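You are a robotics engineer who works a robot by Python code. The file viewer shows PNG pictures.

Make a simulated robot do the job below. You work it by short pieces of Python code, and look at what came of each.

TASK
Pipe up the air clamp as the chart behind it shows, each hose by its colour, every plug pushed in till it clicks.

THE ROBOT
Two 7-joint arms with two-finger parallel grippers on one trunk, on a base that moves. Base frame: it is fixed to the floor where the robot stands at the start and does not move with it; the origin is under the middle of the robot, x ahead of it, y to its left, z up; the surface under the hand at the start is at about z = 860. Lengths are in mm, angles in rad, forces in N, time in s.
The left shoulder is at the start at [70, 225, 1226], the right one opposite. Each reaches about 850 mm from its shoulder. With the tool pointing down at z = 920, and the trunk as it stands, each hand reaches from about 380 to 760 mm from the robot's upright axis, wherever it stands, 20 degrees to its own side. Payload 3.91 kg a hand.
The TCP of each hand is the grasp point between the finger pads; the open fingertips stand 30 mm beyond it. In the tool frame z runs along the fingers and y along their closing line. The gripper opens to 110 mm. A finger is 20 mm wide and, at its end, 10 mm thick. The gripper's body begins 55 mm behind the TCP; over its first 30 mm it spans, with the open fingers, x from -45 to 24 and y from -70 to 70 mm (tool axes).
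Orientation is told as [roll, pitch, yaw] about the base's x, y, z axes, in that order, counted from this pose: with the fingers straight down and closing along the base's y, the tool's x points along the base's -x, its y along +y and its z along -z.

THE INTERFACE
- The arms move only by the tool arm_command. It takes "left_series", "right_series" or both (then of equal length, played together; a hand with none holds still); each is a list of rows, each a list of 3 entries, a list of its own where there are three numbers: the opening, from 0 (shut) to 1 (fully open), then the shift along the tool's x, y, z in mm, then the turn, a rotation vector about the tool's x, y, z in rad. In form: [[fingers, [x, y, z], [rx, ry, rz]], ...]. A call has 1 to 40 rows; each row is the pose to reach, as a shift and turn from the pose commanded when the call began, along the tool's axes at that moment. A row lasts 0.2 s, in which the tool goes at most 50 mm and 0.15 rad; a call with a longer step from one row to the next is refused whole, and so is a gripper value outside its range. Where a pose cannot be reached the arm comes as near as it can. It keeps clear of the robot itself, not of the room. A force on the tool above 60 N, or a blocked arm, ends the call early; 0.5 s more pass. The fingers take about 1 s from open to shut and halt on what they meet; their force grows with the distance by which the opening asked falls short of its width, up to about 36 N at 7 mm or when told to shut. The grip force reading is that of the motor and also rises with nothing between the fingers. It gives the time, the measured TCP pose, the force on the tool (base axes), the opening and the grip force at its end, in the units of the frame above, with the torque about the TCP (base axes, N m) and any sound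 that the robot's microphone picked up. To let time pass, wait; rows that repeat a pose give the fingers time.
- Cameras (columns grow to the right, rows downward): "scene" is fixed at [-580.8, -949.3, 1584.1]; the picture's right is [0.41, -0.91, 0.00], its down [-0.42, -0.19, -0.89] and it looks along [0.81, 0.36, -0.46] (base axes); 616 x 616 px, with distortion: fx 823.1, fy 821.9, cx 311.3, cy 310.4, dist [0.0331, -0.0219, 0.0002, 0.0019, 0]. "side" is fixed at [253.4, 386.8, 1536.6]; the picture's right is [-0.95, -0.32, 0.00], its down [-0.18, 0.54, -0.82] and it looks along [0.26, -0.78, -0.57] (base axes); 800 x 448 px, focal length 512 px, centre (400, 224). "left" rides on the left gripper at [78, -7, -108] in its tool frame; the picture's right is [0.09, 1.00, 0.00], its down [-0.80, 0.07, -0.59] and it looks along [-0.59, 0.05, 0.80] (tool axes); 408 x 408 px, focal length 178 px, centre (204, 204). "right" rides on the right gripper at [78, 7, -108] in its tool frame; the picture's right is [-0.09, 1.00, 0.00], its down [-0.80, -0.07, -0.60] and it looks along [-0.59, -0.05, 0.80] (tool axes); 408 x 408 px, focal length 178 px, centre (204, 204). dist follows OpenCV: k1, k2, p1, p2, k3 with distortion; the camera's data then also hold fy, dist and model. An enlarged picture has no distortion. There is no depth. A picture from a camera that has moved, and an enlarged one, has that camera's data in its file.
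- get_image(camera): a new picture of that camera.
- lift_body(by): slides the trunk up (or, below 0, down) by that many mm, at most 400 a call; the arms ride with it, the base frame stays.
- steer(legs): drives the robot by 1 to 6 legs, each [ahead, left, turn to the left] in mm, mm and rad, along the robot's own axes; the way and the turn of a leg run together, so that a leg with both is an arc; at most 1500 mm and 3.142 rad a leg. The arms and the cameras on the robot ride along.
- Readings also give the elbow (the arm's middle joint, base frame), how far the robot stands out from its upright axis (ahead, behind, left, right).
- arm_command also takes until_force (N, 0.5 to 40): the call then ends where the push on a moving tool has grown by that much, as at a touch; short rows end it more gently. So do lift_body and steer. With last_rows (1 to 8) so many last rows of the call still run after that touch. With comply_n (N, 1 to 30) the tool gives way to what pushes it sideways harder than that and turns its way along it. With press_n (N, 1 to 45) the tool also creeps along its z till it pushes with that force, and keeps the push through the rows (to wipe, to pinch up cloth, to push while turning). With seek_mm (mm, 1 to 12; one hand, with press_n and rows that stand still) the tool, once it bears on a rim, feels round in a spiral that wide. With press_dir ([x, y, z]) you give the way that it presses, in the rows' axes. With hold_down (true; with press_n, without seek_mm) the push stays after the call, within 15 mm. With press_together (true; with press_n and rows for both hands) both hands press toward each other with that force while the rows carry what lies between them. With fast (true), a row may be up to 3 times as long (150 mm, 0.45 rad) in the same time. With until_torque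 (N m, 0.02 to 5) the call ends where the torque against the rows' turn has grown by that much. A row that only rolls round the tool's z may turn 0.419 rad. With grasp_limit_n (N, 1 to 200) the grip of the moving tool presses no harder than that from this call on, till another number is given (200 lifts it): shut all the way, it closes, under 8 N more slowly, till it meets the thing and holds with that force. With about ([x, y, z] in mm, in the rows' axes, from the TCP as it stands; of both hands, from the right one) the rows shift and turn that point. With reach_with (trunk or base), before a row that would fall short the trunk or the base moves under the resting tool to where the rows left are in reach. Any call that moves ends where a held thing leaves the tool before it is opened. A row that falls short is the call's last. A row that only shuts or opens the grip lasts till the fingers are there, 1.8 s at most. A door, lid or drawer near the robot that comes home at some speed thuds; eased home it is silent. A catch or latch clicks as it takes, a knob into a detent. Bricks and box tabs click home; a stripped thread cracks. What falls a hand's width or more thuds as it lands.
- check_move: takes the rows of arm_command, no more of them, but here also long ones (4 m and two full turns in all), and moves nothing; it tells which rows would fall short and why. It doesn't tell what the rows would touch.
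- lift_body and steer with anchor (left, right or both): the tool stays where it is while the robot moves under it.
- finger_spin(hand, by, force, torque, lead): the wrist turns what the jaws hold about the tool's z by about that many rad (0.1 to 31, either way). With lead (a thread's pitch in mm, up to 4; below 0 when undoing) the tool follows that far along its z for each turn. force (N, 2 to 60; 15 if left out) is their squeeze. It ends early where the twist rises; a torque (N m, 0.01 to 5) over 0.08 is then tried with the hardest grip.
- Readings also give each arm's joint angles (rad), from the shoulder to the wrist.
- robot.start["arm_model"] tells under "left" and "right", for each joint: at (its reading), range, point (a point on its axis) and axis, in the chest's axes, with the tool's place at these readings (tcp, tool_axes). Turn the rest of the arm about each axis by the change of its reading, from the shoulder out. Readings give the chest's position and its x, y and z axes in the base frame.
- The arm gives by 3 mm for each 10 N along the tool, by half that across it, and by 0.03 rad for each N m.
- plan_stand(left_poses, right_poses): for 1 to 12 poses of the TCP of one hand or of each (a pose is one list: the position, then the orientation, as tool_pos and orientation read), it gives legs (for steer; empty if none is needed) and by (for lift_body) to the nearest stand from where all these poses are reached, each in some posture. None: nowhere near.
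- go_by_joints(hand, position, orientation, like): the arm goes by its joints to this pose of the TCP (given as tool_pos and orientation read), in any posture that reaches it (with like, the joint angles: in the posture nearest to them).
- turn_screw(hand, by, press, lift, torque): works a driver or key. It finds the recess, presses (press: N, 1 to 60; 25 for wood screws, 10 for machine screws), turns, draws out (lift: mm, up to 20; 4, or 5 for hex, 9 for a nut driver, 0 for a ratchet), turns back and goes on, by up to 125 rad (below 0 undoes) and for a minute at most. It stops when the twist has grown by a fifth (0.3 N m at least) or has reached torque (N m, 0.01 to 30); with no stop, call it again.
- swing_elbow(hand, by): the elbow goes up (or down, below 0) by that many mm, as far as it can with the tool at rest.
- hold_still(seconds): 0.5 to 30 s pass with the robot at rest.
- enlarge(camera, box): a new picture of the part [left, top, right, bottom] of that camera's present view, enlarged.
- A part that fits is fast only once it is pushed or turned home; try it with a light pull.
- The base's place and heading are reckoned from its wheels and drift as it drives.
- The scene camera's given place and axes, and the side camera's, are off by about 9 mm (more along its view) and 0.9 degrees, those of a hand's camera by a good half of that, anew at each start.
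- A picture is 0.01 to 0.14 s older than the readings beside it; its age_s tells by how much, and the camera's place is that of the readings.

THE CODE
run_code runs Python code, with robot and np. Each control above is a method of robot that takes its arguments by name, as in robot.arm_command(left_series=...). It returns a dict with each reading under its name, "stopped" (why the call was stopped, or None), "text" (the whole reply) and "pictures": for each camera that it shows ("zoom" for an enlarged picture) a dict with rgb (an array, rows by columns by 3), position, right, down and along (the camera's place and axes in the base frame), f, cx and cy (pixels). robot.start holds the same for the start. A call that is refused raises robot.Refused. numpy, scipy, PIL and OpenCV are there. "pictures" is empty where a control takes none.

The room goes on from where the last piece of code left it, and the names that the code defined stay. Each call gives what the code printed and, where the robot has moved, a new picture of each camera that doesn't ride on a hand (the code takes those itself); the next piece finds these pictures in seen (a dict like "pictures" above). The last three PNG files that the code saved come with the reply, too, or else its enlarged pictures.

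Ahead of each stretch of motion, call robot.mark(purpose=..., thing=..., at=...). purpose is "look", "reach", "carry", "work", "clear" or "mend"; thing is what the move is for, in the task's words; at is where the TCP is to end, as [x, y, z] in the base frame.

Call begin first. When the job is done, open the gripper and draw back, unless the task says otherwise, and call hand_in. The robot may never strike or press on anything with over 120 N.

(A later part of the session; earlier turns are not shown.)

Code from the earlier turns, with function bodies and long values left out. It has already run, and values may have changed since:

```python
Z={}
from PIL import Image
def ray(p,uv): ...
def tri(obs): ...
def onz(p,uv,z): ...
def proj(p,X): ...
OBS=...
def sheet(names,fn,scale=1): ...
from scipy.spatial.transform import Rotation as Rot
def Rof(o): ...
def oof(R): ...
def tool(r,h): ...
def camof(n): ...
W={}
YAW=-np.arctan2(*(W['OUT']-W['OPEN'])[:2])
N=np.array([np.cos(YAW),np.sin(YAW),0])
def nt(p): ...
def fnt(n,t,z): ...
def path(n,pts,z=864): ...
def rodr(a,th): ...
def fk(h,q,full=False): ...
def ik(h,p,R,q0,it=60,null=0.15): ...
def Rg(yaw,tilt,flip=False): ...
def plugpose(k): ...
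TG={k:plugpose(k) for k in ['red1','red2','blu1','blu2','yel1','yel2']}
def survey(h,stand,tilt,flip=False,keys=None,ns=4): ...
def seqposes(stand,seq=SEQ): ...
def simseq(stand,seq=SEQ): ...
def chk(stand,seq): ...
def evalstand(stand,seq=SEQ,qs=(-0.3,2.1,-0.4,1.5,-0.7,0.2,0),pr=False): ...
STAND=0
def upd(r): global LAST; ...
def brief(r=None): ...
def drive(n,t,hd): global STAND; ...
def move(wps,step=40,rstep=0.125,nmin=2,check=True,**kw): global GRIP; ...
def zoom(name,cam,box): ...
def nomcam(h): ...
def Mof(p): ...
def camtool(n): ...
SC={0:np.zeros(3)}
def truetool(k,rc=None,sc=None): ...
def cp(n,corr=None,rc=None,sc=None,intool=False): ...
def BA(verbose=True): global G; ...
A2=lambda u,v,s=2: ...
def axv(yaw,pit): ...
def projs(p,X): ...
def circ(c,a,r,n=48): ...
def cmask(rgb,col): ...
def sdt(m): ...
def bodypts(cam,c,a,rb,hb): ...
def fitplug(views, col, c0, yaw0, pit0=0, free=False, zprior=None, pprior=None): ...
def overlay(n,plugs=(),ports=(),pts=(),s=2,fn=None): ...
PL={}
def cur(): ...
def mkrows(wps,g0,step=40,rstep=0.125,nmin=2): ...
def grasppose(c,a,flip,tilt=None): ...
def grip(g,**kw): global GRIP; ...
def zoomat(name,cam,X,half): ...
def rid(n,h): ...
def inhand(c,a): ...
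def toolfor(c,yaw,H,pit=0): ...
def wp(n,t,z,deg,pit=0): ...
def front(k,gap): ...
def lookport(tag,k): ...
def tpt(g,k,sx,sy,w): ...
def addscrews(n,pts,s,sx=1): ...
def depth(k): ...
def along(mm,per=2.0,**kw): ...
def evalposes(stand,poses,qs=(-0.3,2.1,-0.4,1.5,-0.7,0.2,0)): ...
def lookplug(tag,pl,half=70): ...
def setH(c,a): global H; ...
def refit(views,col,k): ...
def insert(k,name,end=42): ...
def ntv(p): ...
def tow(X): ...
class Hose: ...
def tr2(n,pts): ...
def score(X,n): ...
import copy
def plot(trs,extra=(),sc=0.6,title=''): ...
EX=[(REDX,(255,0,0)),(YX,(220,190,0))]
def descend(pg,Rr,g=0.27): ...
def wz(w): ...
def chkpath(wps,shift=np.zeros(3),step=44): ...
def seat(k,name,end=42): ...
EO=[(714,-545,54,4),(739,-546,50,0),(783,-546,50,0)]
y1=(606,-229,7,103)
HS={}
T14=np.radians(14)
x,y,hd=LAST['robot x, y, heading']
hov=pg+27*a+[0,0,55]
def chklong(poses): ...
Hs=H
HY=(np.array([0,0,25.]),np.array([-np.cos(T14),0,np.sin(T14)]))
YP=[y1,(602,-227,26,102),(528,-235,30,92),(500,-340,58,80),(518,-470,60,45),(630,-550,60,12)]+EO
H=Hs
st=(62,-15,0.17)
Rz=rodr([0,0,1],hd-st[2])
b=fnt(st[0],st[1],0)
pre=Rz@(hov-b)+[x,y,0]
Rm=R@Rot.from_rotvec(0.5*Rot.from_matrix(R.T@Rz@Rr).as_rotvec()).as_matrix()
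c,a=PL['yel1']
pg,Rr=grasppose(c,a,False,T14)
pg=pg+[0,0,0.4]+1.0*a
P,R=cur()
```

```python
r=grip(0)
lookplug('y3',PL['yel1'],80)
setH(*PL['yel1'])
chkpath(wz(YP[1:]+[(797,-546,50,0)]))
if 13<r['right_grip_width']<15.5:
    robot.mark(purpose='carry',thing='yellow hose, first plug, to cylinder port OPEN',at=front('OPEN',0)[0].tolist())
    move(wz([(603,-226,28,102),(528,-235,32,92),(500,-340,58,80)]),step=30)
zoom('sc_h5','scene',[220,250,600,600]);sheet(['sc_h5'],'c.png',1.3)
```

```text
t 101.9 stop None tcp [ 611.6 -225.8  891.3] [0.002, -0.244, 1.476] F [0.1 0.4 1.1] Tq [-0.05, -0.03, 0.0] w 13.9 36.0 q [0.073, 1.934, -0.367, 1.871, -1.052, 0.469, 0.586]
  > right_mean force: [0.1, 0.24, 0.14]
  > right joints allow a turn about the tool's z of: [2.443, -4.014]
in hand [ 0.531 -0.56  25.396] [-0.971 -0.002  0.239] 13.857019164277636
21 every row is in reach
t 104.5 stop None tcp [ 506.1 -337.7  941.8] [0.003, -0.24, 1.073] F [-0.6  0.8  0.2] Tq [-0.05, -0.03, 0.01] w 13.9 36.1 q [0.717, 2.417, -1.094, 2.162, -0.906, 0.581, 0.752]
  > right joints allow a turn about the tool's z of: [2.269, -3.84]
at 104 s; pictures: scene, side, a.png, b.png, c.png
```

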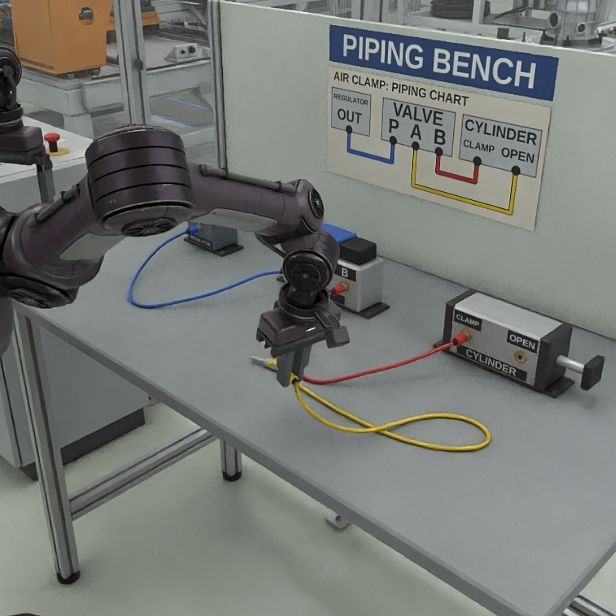

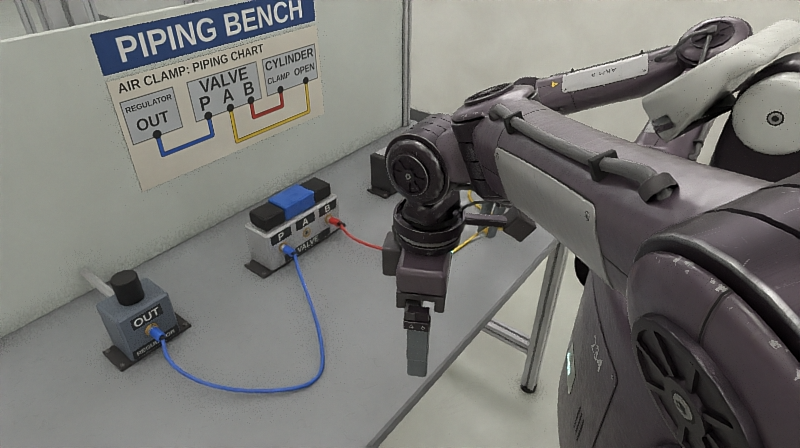

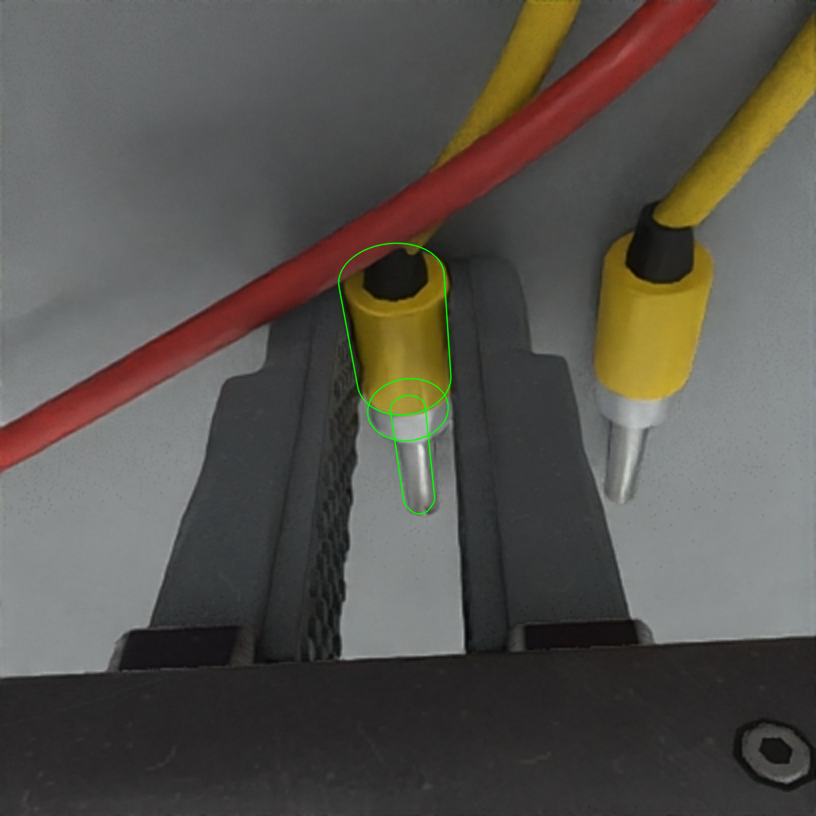

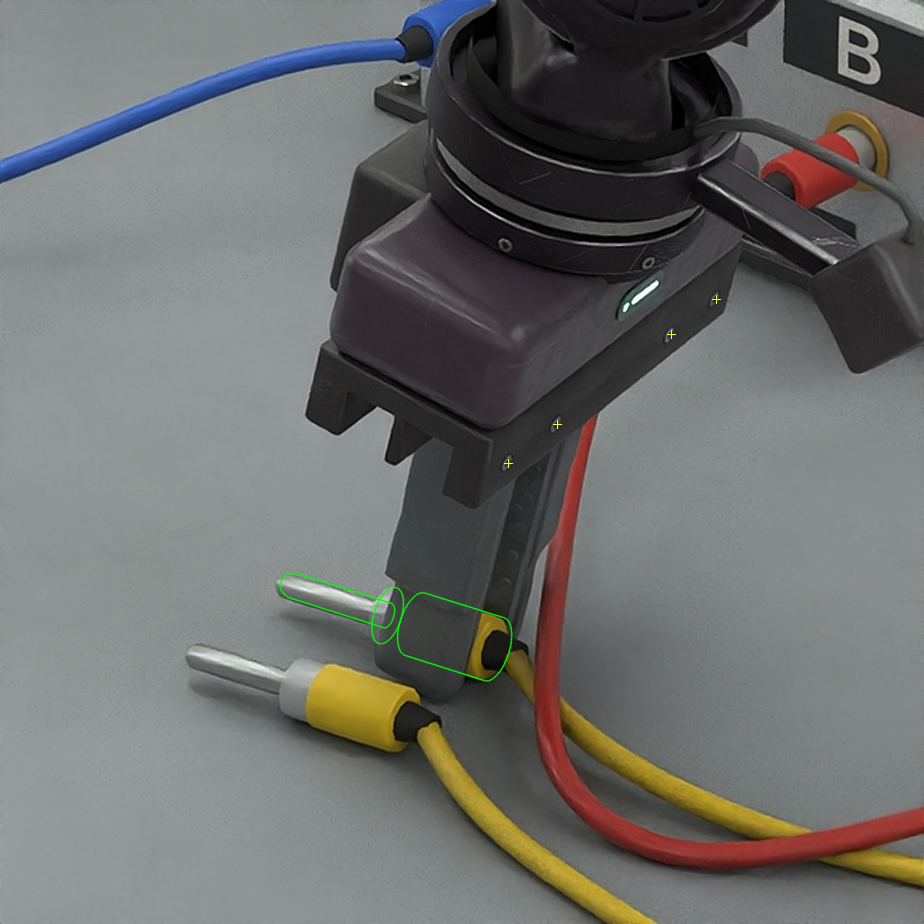

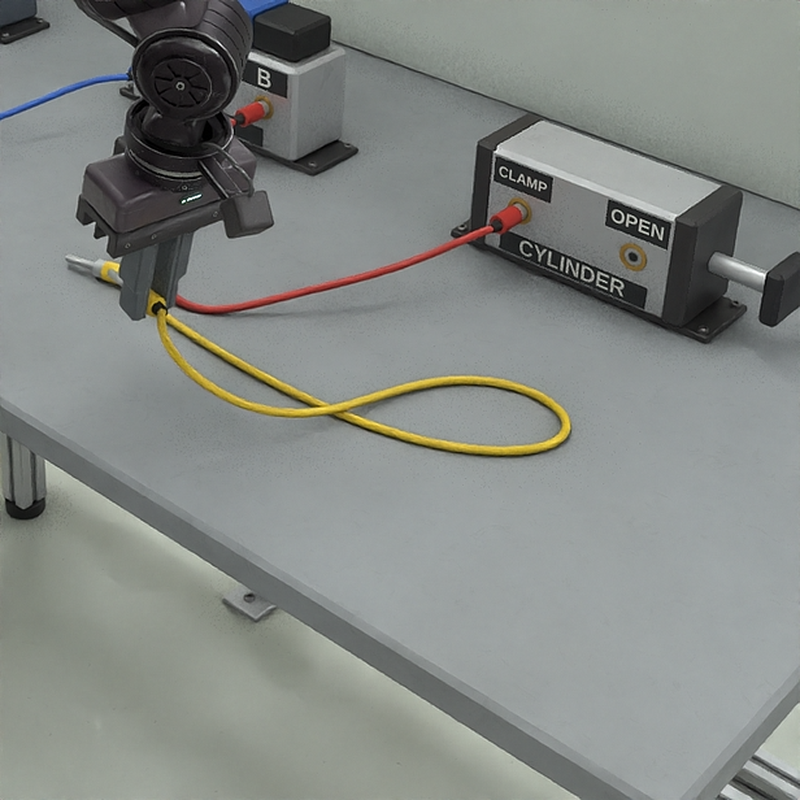

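```python
move(wz([(518,-470,58,46),(630,-553,56,13),(714,-547,52,3)])+[front('OPEN',14)])
lookport('E1','OPEN')
zoom('sc_h6','scene',[236,250,616,600]);sheet(['sc_h6'],'c.png',1.3)
```

```text
t 108.6 stop None tcp [ 741.9 -535.4  934.5] [0.0, -0.246, -0.327] F [ 0.1  0.8 -0.5] Tq [-0.01, 0.03, 0.0] w 13.9 35.7 q [-0.291, 1.843, -0.155, 0.82, -1.129, 0.531, 1.518]
  > right joints allow a turn about the tool's z of: [1.571, -6.283]
at 109 s; pictures: scene, side, a.png, b.png, c.png
```

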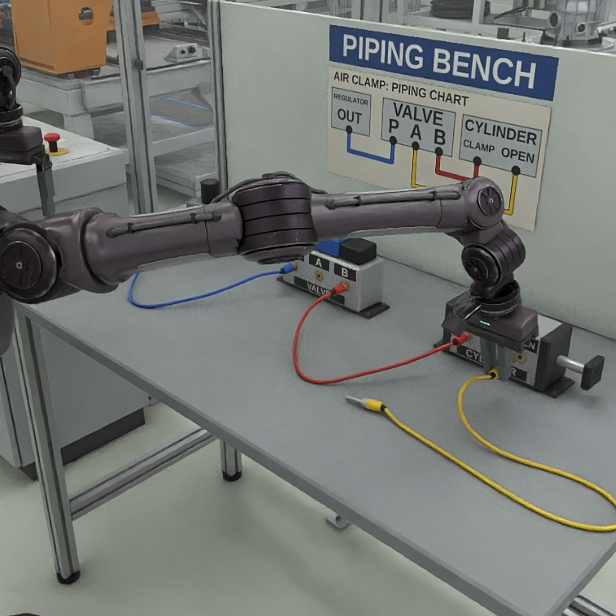

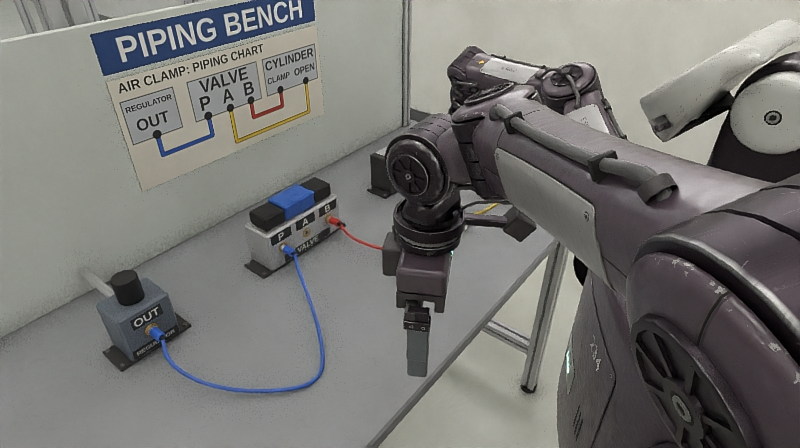

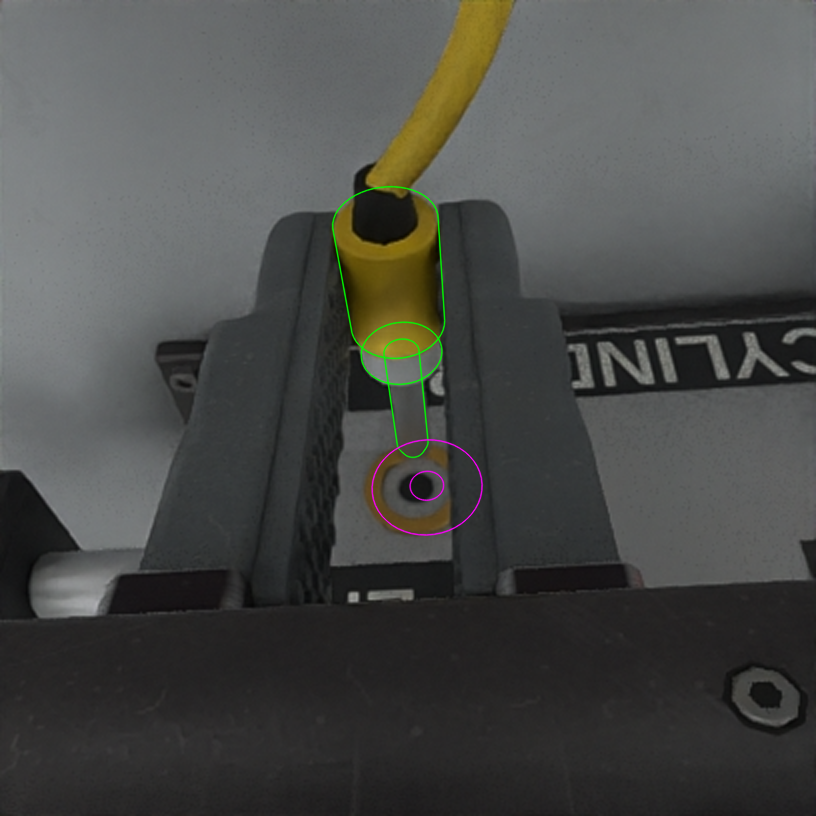

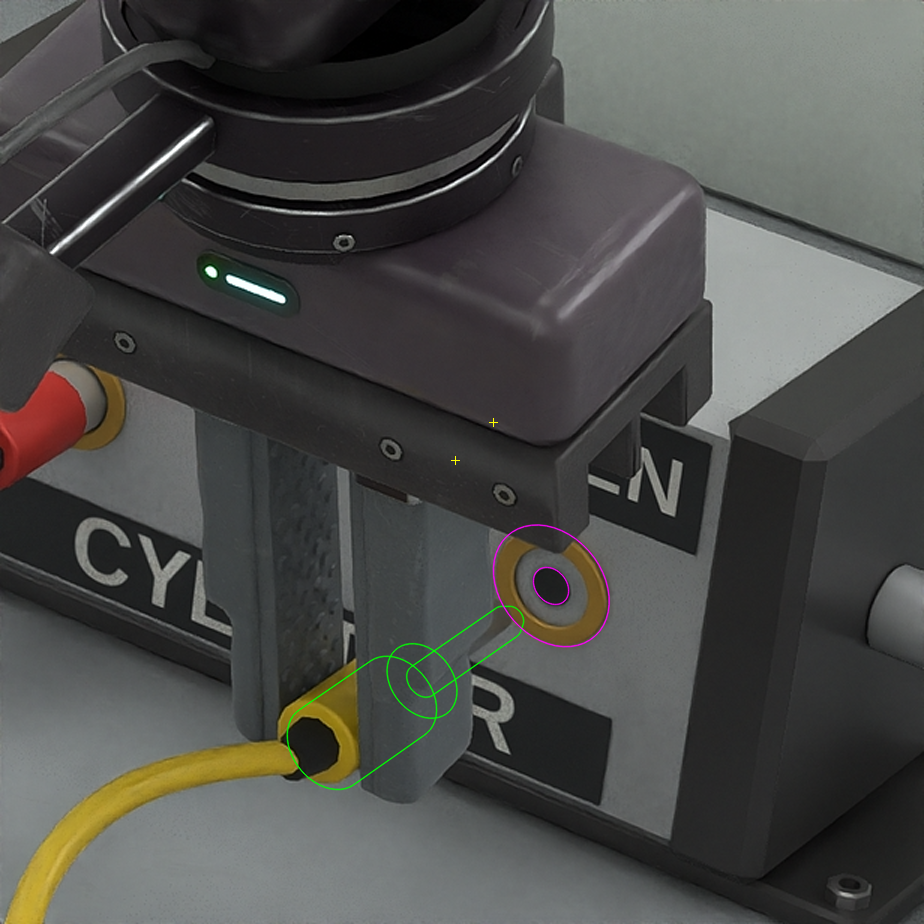

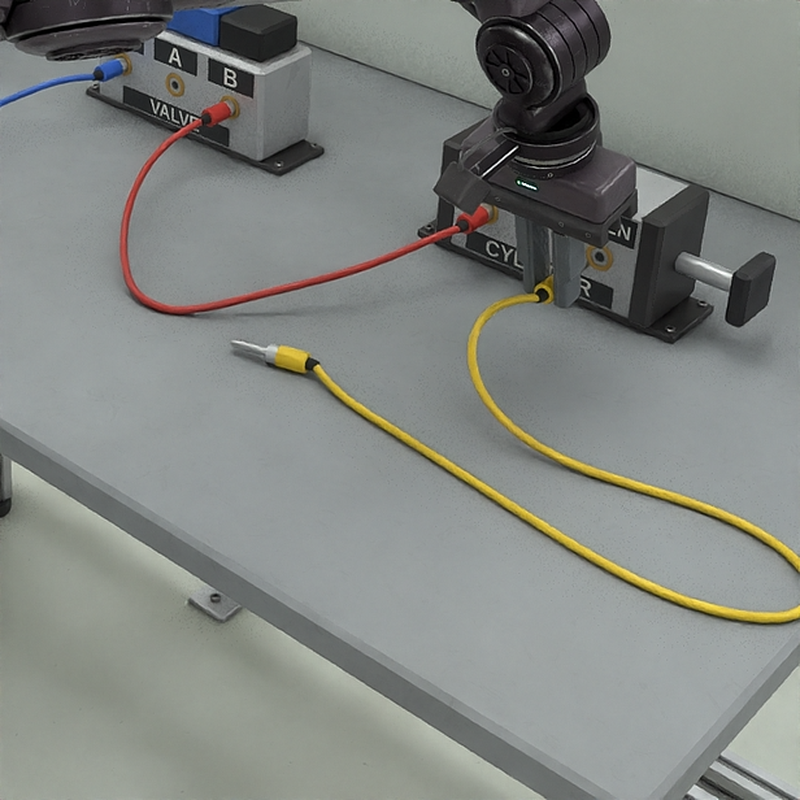

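```python
addscrews('sc_E1',[None,(125,342),(391,449.5),(504.5,495)],1.5,1)
OBS['OPEN']+=[('r_E1',A2(417.5,487)),('sc_E1',A2(552,586,1.5))]
BA(False);print(SC[STAND])
P,R=cur();depth('OPEN')
zoomat('r_E2','right',P+R@(H[0]+40*H[1]),36)
for n in['r_E2']: Z[n]['rgb']=np.clip(Z[n]['rgb']*1.6,0,255).astype(np.uint8)
overlay('sc_E1',[(P+R@H[0],R@H[1])],['OPEN'],s=1.5,fn='a.png');overlay('r_E2',[(P+R@H[0],R@H[1])],['OPEN'],fn='b.png');
```

```text
[-3.193 -0.481 -0.013]
tip-port [-15.5   0.3   1.1]
at 109 s; pictures: a.png, b.png
```

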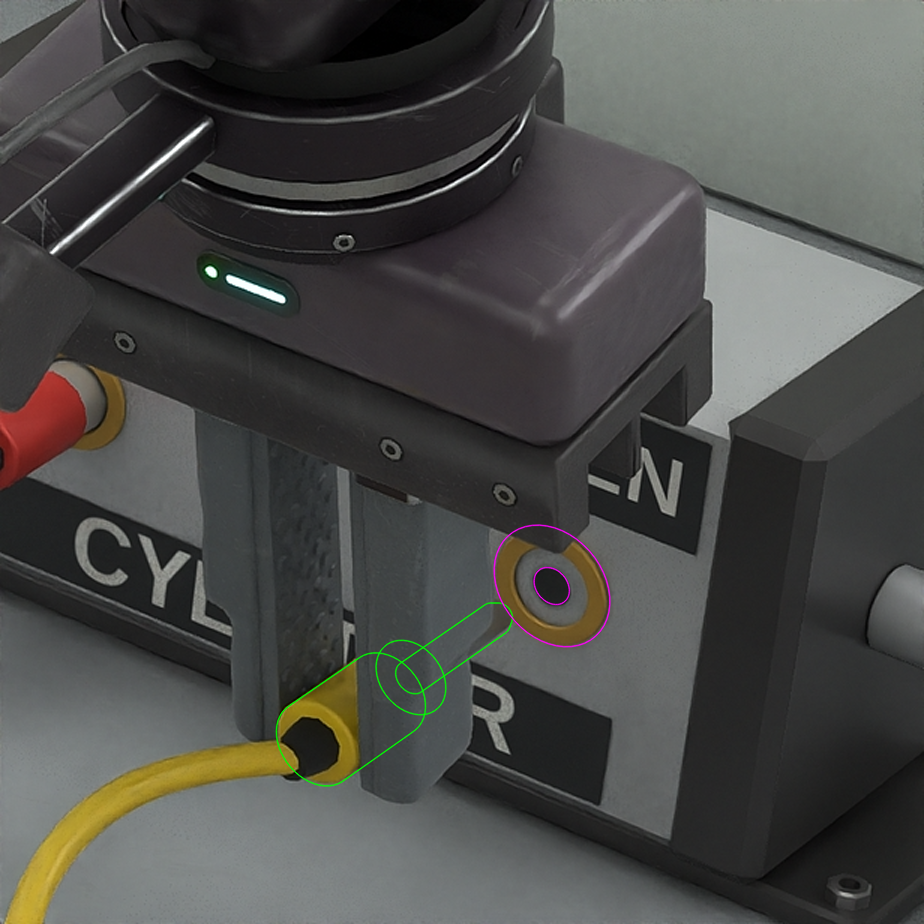

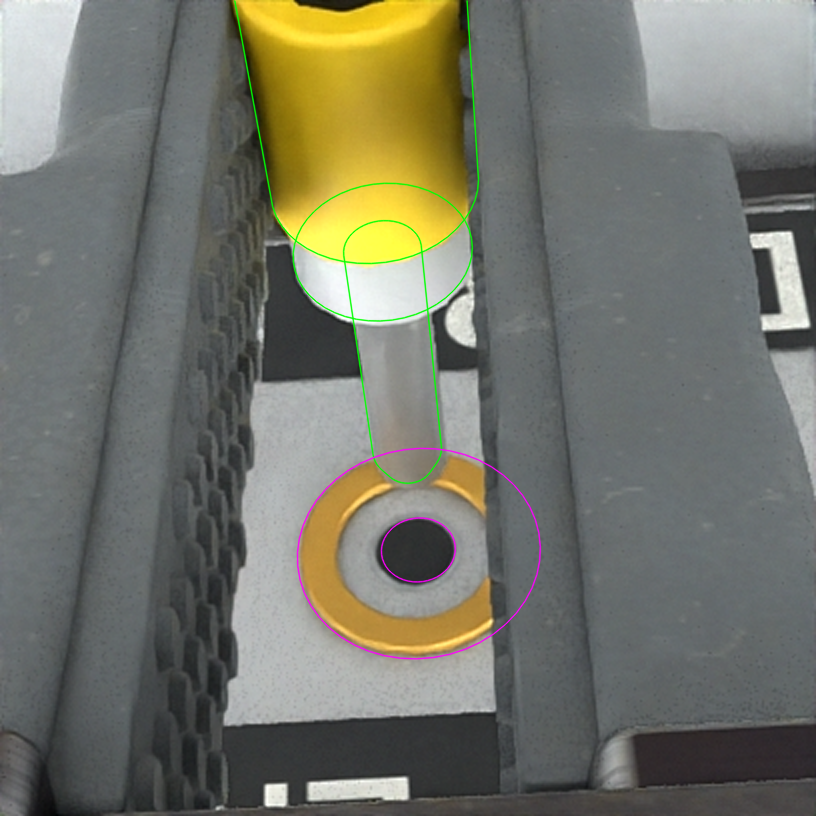

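```python
H[0][1]=0.3
seat('OPEN','yellow plug',43)
zoom('sc_yy','scene',[320,350,423,453]);sheet(['sc_yy'],'a.png',1.5)
```

```text
t 112.0 stop None tcp [ 789.7 -535.9  932.2] [0.007, -0.215, -0.329] F [-28.5   1.1   2. ] Tq [0.2, 0.49, 0.07] w 14.0 36.0 q [-0.983, 2.035, -0.084, 0.541, -0.642, 1.028, 1.944]
  > right joints allow a turn about the tool's z of: [1.222, -6.109]
  > heard: snap
tip-port [31.1 -0.4 -3.1]
t 113.4 stop None tcp [ 787.6 -535.2  932.9] [-0.009, -0.244, -0.323] F [ 6.9 -8.  -1.3] Tq [-0.24, 0.08, -0.25] w 13.9 35.6 q [-0.773, 2.002, -0.124, 0.67, -0.761, 0.873, 1.836]
  > right joints allow a turn about the tool's z of: [1.396, -6.283]
tip-port [30.4 -0.4 -1.1]
at 113 s; pictures: scene, side, a.png
```

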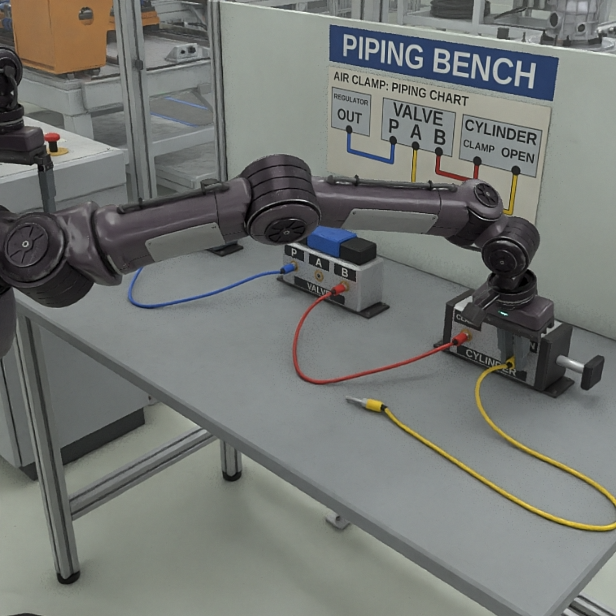

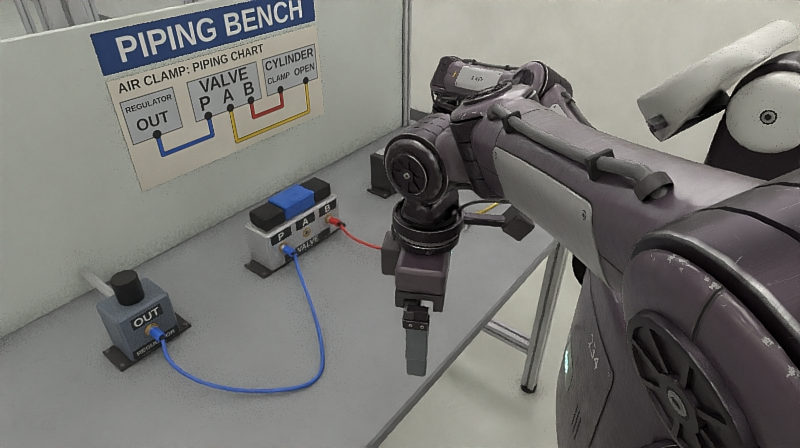

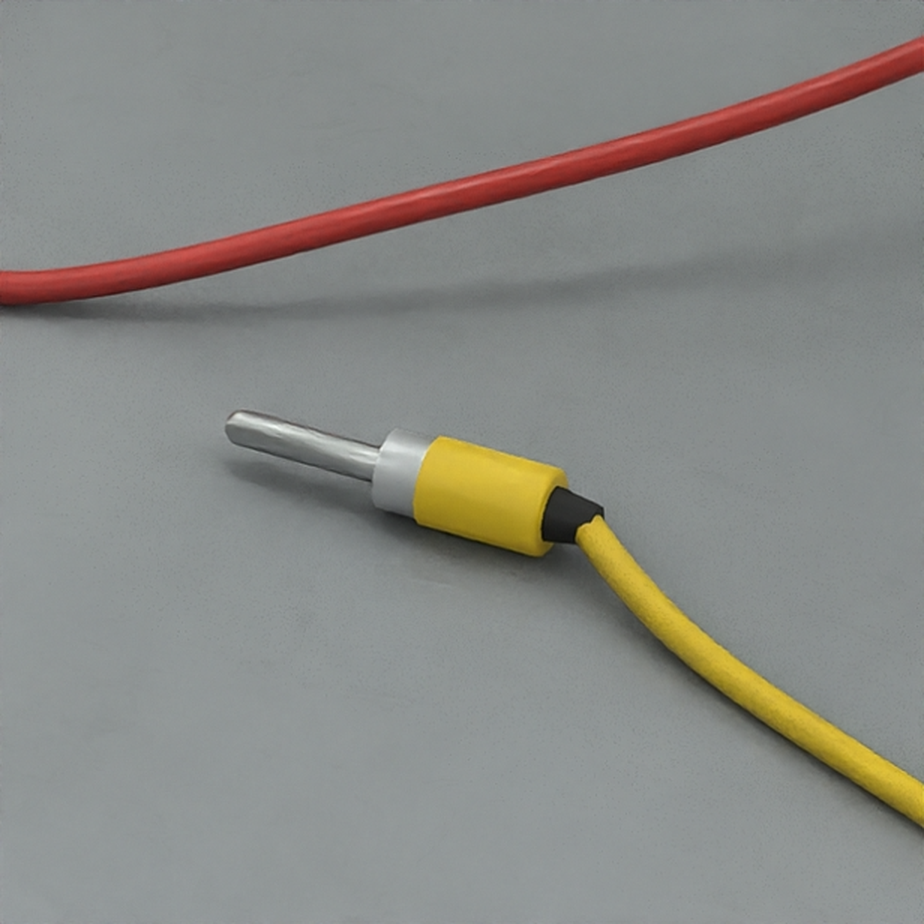

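```python
c0=onz(cp('sc_yy'),A2(488,495,1.5),867)
PL['yel2']=fitplug([('sc_yy',A2(243,428,1.5))],'yellow',c0,YAW+np.radians(105),0,zprior=867.1,pprior=0)
pg,Rr=grasppose(*PL['yel2'],False,T14)
P,R=cur()
robot.mark(purpose='clear',thing='yellow plug in cylinder port OPEN',at=(P-45*R[:,2]).tolist())
grip(0.33)
robot.mark(purpose='reach',thing='yellow hose, second plug',at=pg.tolist())
P,R=cur()
move([(P-36*R[:,2]-12*N,R),(fnt(670,-490,978),Rg(YAW+np.radians(52),T14,False)),(pg+[0,0,35],Rr,0.3)],rstep=0.14)
lookplug('y4',PL['yel2'],65)
zoomat('sc_E4','scene',(W['OPEN']+W['CLAMP'])/2,60);sheet(['sc_E4'],'c.png')
```

```text
plug [ 590.6 -430.1  867.1] yaw 107.1 pitch 0.2 [] cost 9.9
t 115.7 stop None tcp [ 787.4 -535.3  933. ] [-0.009, -0.239, -0.322] F [0.7 0.2 0.1] Tq [-0.01, -0.03, 0.02] w 36.1 0.2 q [-0.817, 2.007, -0.113, 0.646, -0.737, 0.901, 1.857]
  > right_mean force: [0.47, -0.44, -0.3]
  > right joints allow a turn about the tool's z of: [1.396, -6.283]
t 120.8 stop None tcp [ 595.3 -428.3  928.6] [-0.005, -0.253, 1.556] F [-0.4  0.1  0.7] Tq [-0.02, 0.05, 0.0] w 33.3 0.0 q [0.126, 2.243, -0.918, 1.59, -0.752, 0.902, 0.14]
  > right joints allow a turn about the tool's z of: [3.142, -4.363]
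at 121 s; pictures: scene, side, a.png, b.png, c.png
```

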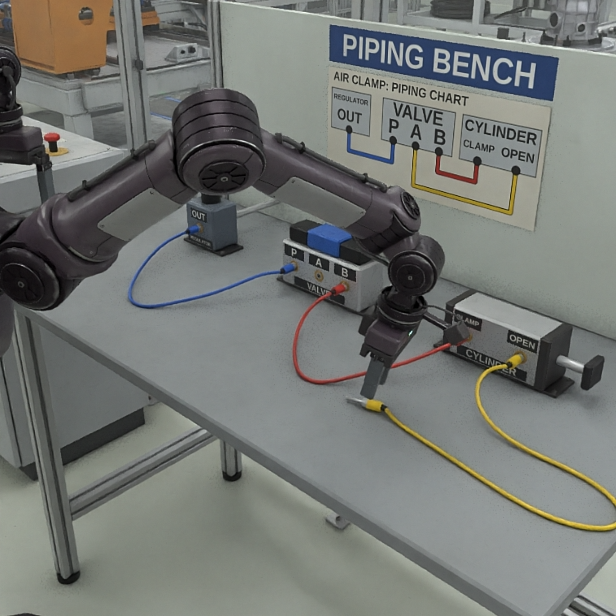

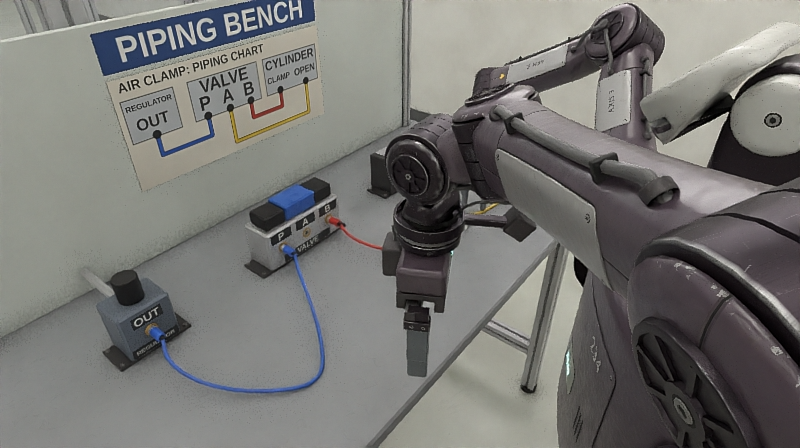

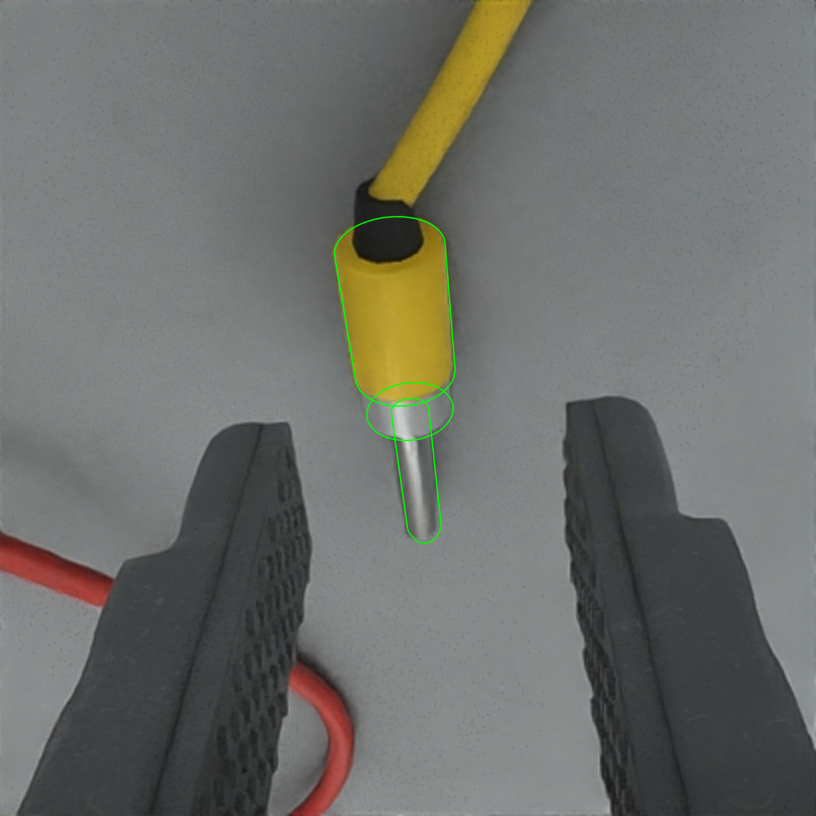

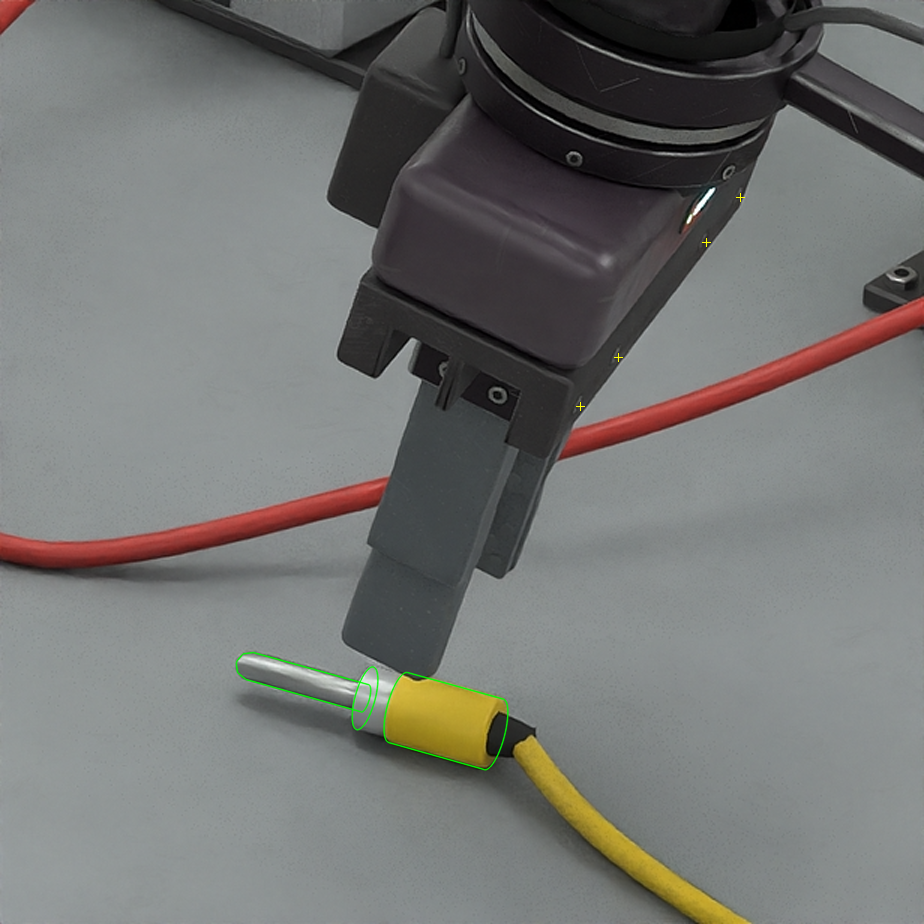

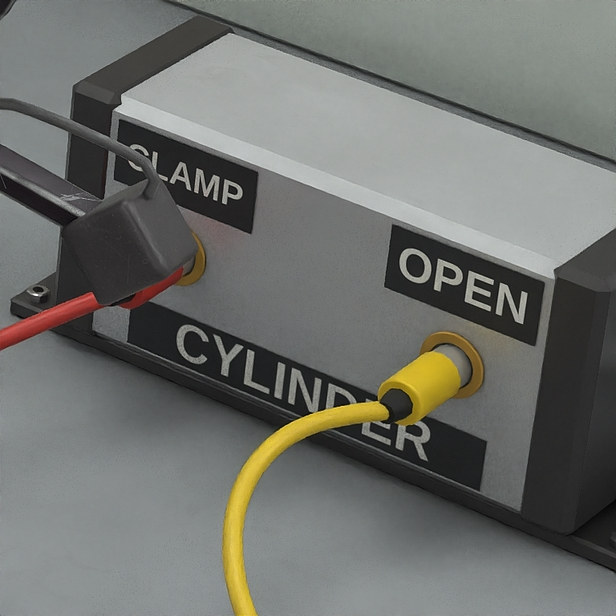

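```python
Pk,Rk=cur();o,d=ray(cp('sc_y4'),A2(331,204,1.5));o=Rk.T@(o-Pk);d=Rk.T@d;box=o+d*(19-o[1])/d[1];print('box corner',box)
PL['yel2']=fitplug([('sc_yy',A2(243,428,1.5)),('r_y4',A2(423,527))],'yellow',PL['yel2'][0],YAW+np.radians(107))
c,a=PL['yel2'];pg,Rr=grasppose(c,a,False,T14);pg=pg+[0,0,0.4]
descend(pg,Rr,0.3)
P,R=cur();print(nt(P),R.T@(c-P))
r=grip(0)
lookplug('y5',PL['yel2'],80)
setH(*PL['yel2'])
Pe,Re=front('A',-31);print('box at A',nt(Pe+Re@box),nt(Pe+Re@[-45,0,-55]))
AP=[(588,-424,45,105),(565,-280,75,75),(612,-145,70,30),(714,-116,54,3),(739,-116,50,0)]
chkpath(wz(AP+[(797,-116,50,0)]))
trs=[]
for h in HS['c']:
    h=copy.deepcopy(h);f=h.free();trs.append(h.run([(*h.X[-2],f[3]),(590,-430,7,107)]+AP+[(783,-116,50,0)],6,True))
Image.fromarray(plot(trs,EX[:1],sc=0.9)[:,400:]).save('c.png')
```

```text
box corner [-42.774  19.    -62.472]
plug [ 590.8 -430.   866.8] yaw 107.2 pitch 0.6 [] cost 23.5
t 122.9 stop None tcp [ 600.6 -429.9  892.4] [0.0, -0.246, 1.544] F [ 0.3 -0.1 -0.2] Tq [-0.01, 0.0, 0.01] w 33.3 0.0 q [0.093, 2.159, -0.911, 1.56, -0.73, 0.833, 0.155]
  > right joints allow a turn about the tool's z of: [3.142, -4.363]
[ 592.3 -437.2  892.7] [-0.754 -0.678 26.868]
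t 124.0 stop None tcp [ 601.2 -430.2  892.9] [0.002, -0.246, 1.543] F [0.7 0.2 0.2] Tq [-0.01, 0.03, 0.02] w 13.9 35.5 q [0.089, 2.159, -0.908, 1.557, -0.731, 0.836, 0.155]
  > right_mean force: [-0.19, -0.14, -0.06]
  > right joints allow a turn about the tool's z of: [3.142, -4.363]
in hand [-1.068 -0.249 27.49 ] [-0.973  0.004  0.232] 13.438109363887015
box at A [ 803.5  -96.7 1006.8] [ 807.4 -115.7 1000. ]
20 every row is in reach
at 124 s; pictures: scene, side, a.png, b.png, c.png
```

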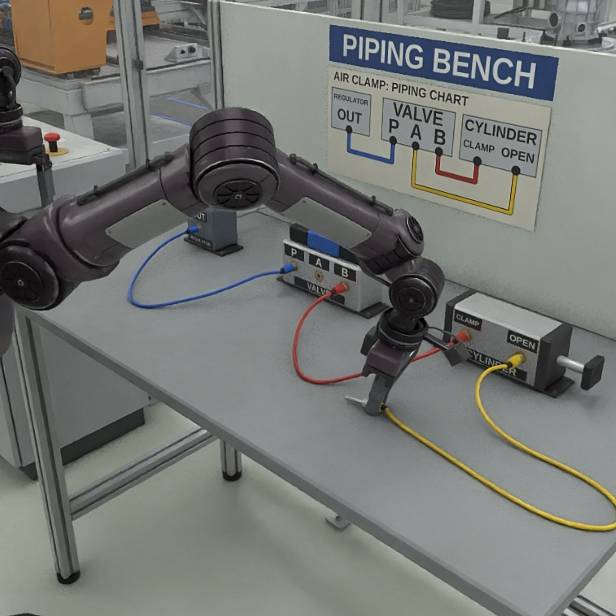

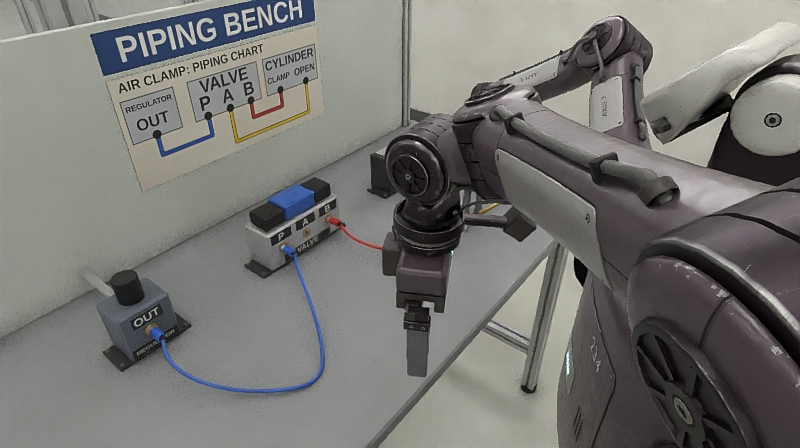

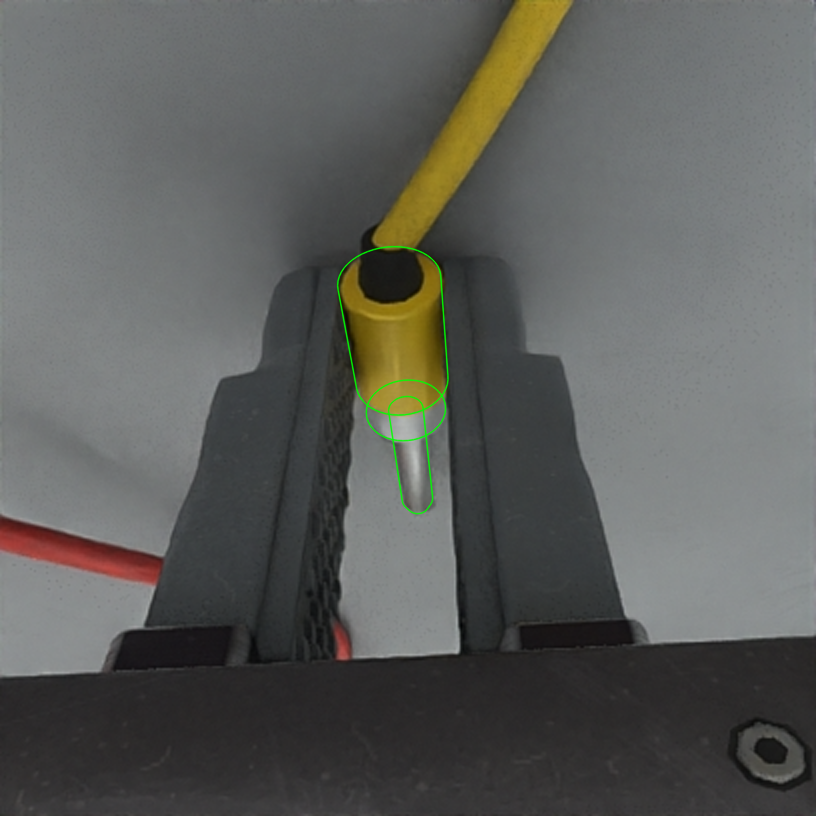

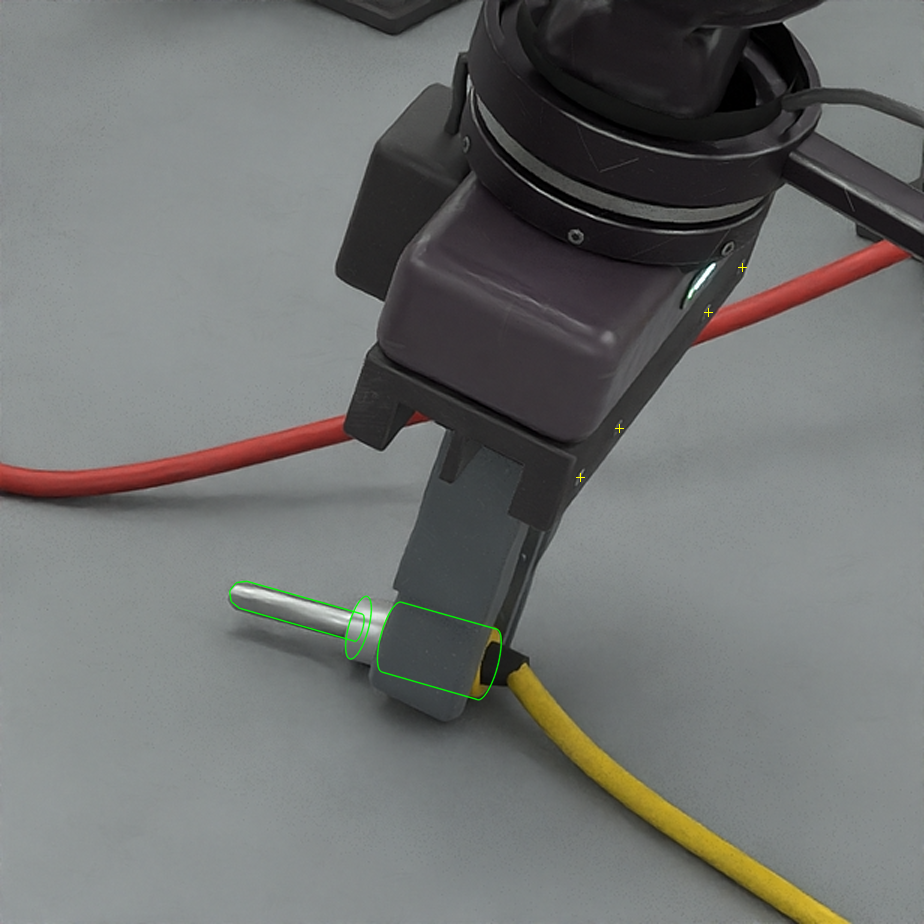

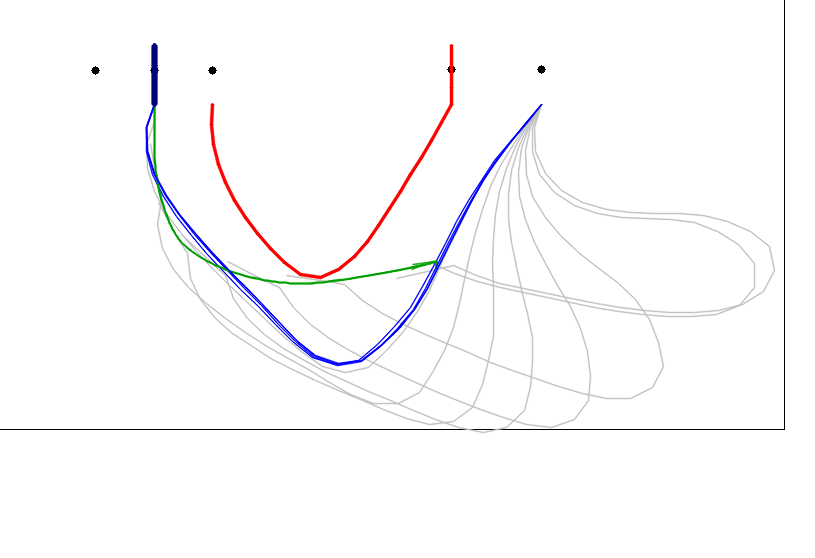

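```python
robot.mark(purpose='carry',thing='yellow hose, second plug, to valve port A',at=front('A',0)[0].tolist())
move(wz([(590,-424,45,105),(595,-280,80,78),(635,-150,75,32),(714,-117,55,3)])+[front('A',14)])
lookport('A1','A')
```

```text
t 128.2 stop None tcp [ 731.6 -104.4  936. ] [0.003, -0.235, -0.318] F [-0.   0.1 -0.6] Tq [-0.02, -0.02, 0.02] w 13.9 36.0 q [-0.702, 2.307, 0.426, 1.644, -0.991, 0.293, 2.71]
  > right joints allow a turn about the tool's z of: [0.349, -5.934]
at 128 s; pictures: scene, side, a.png, b.png
```

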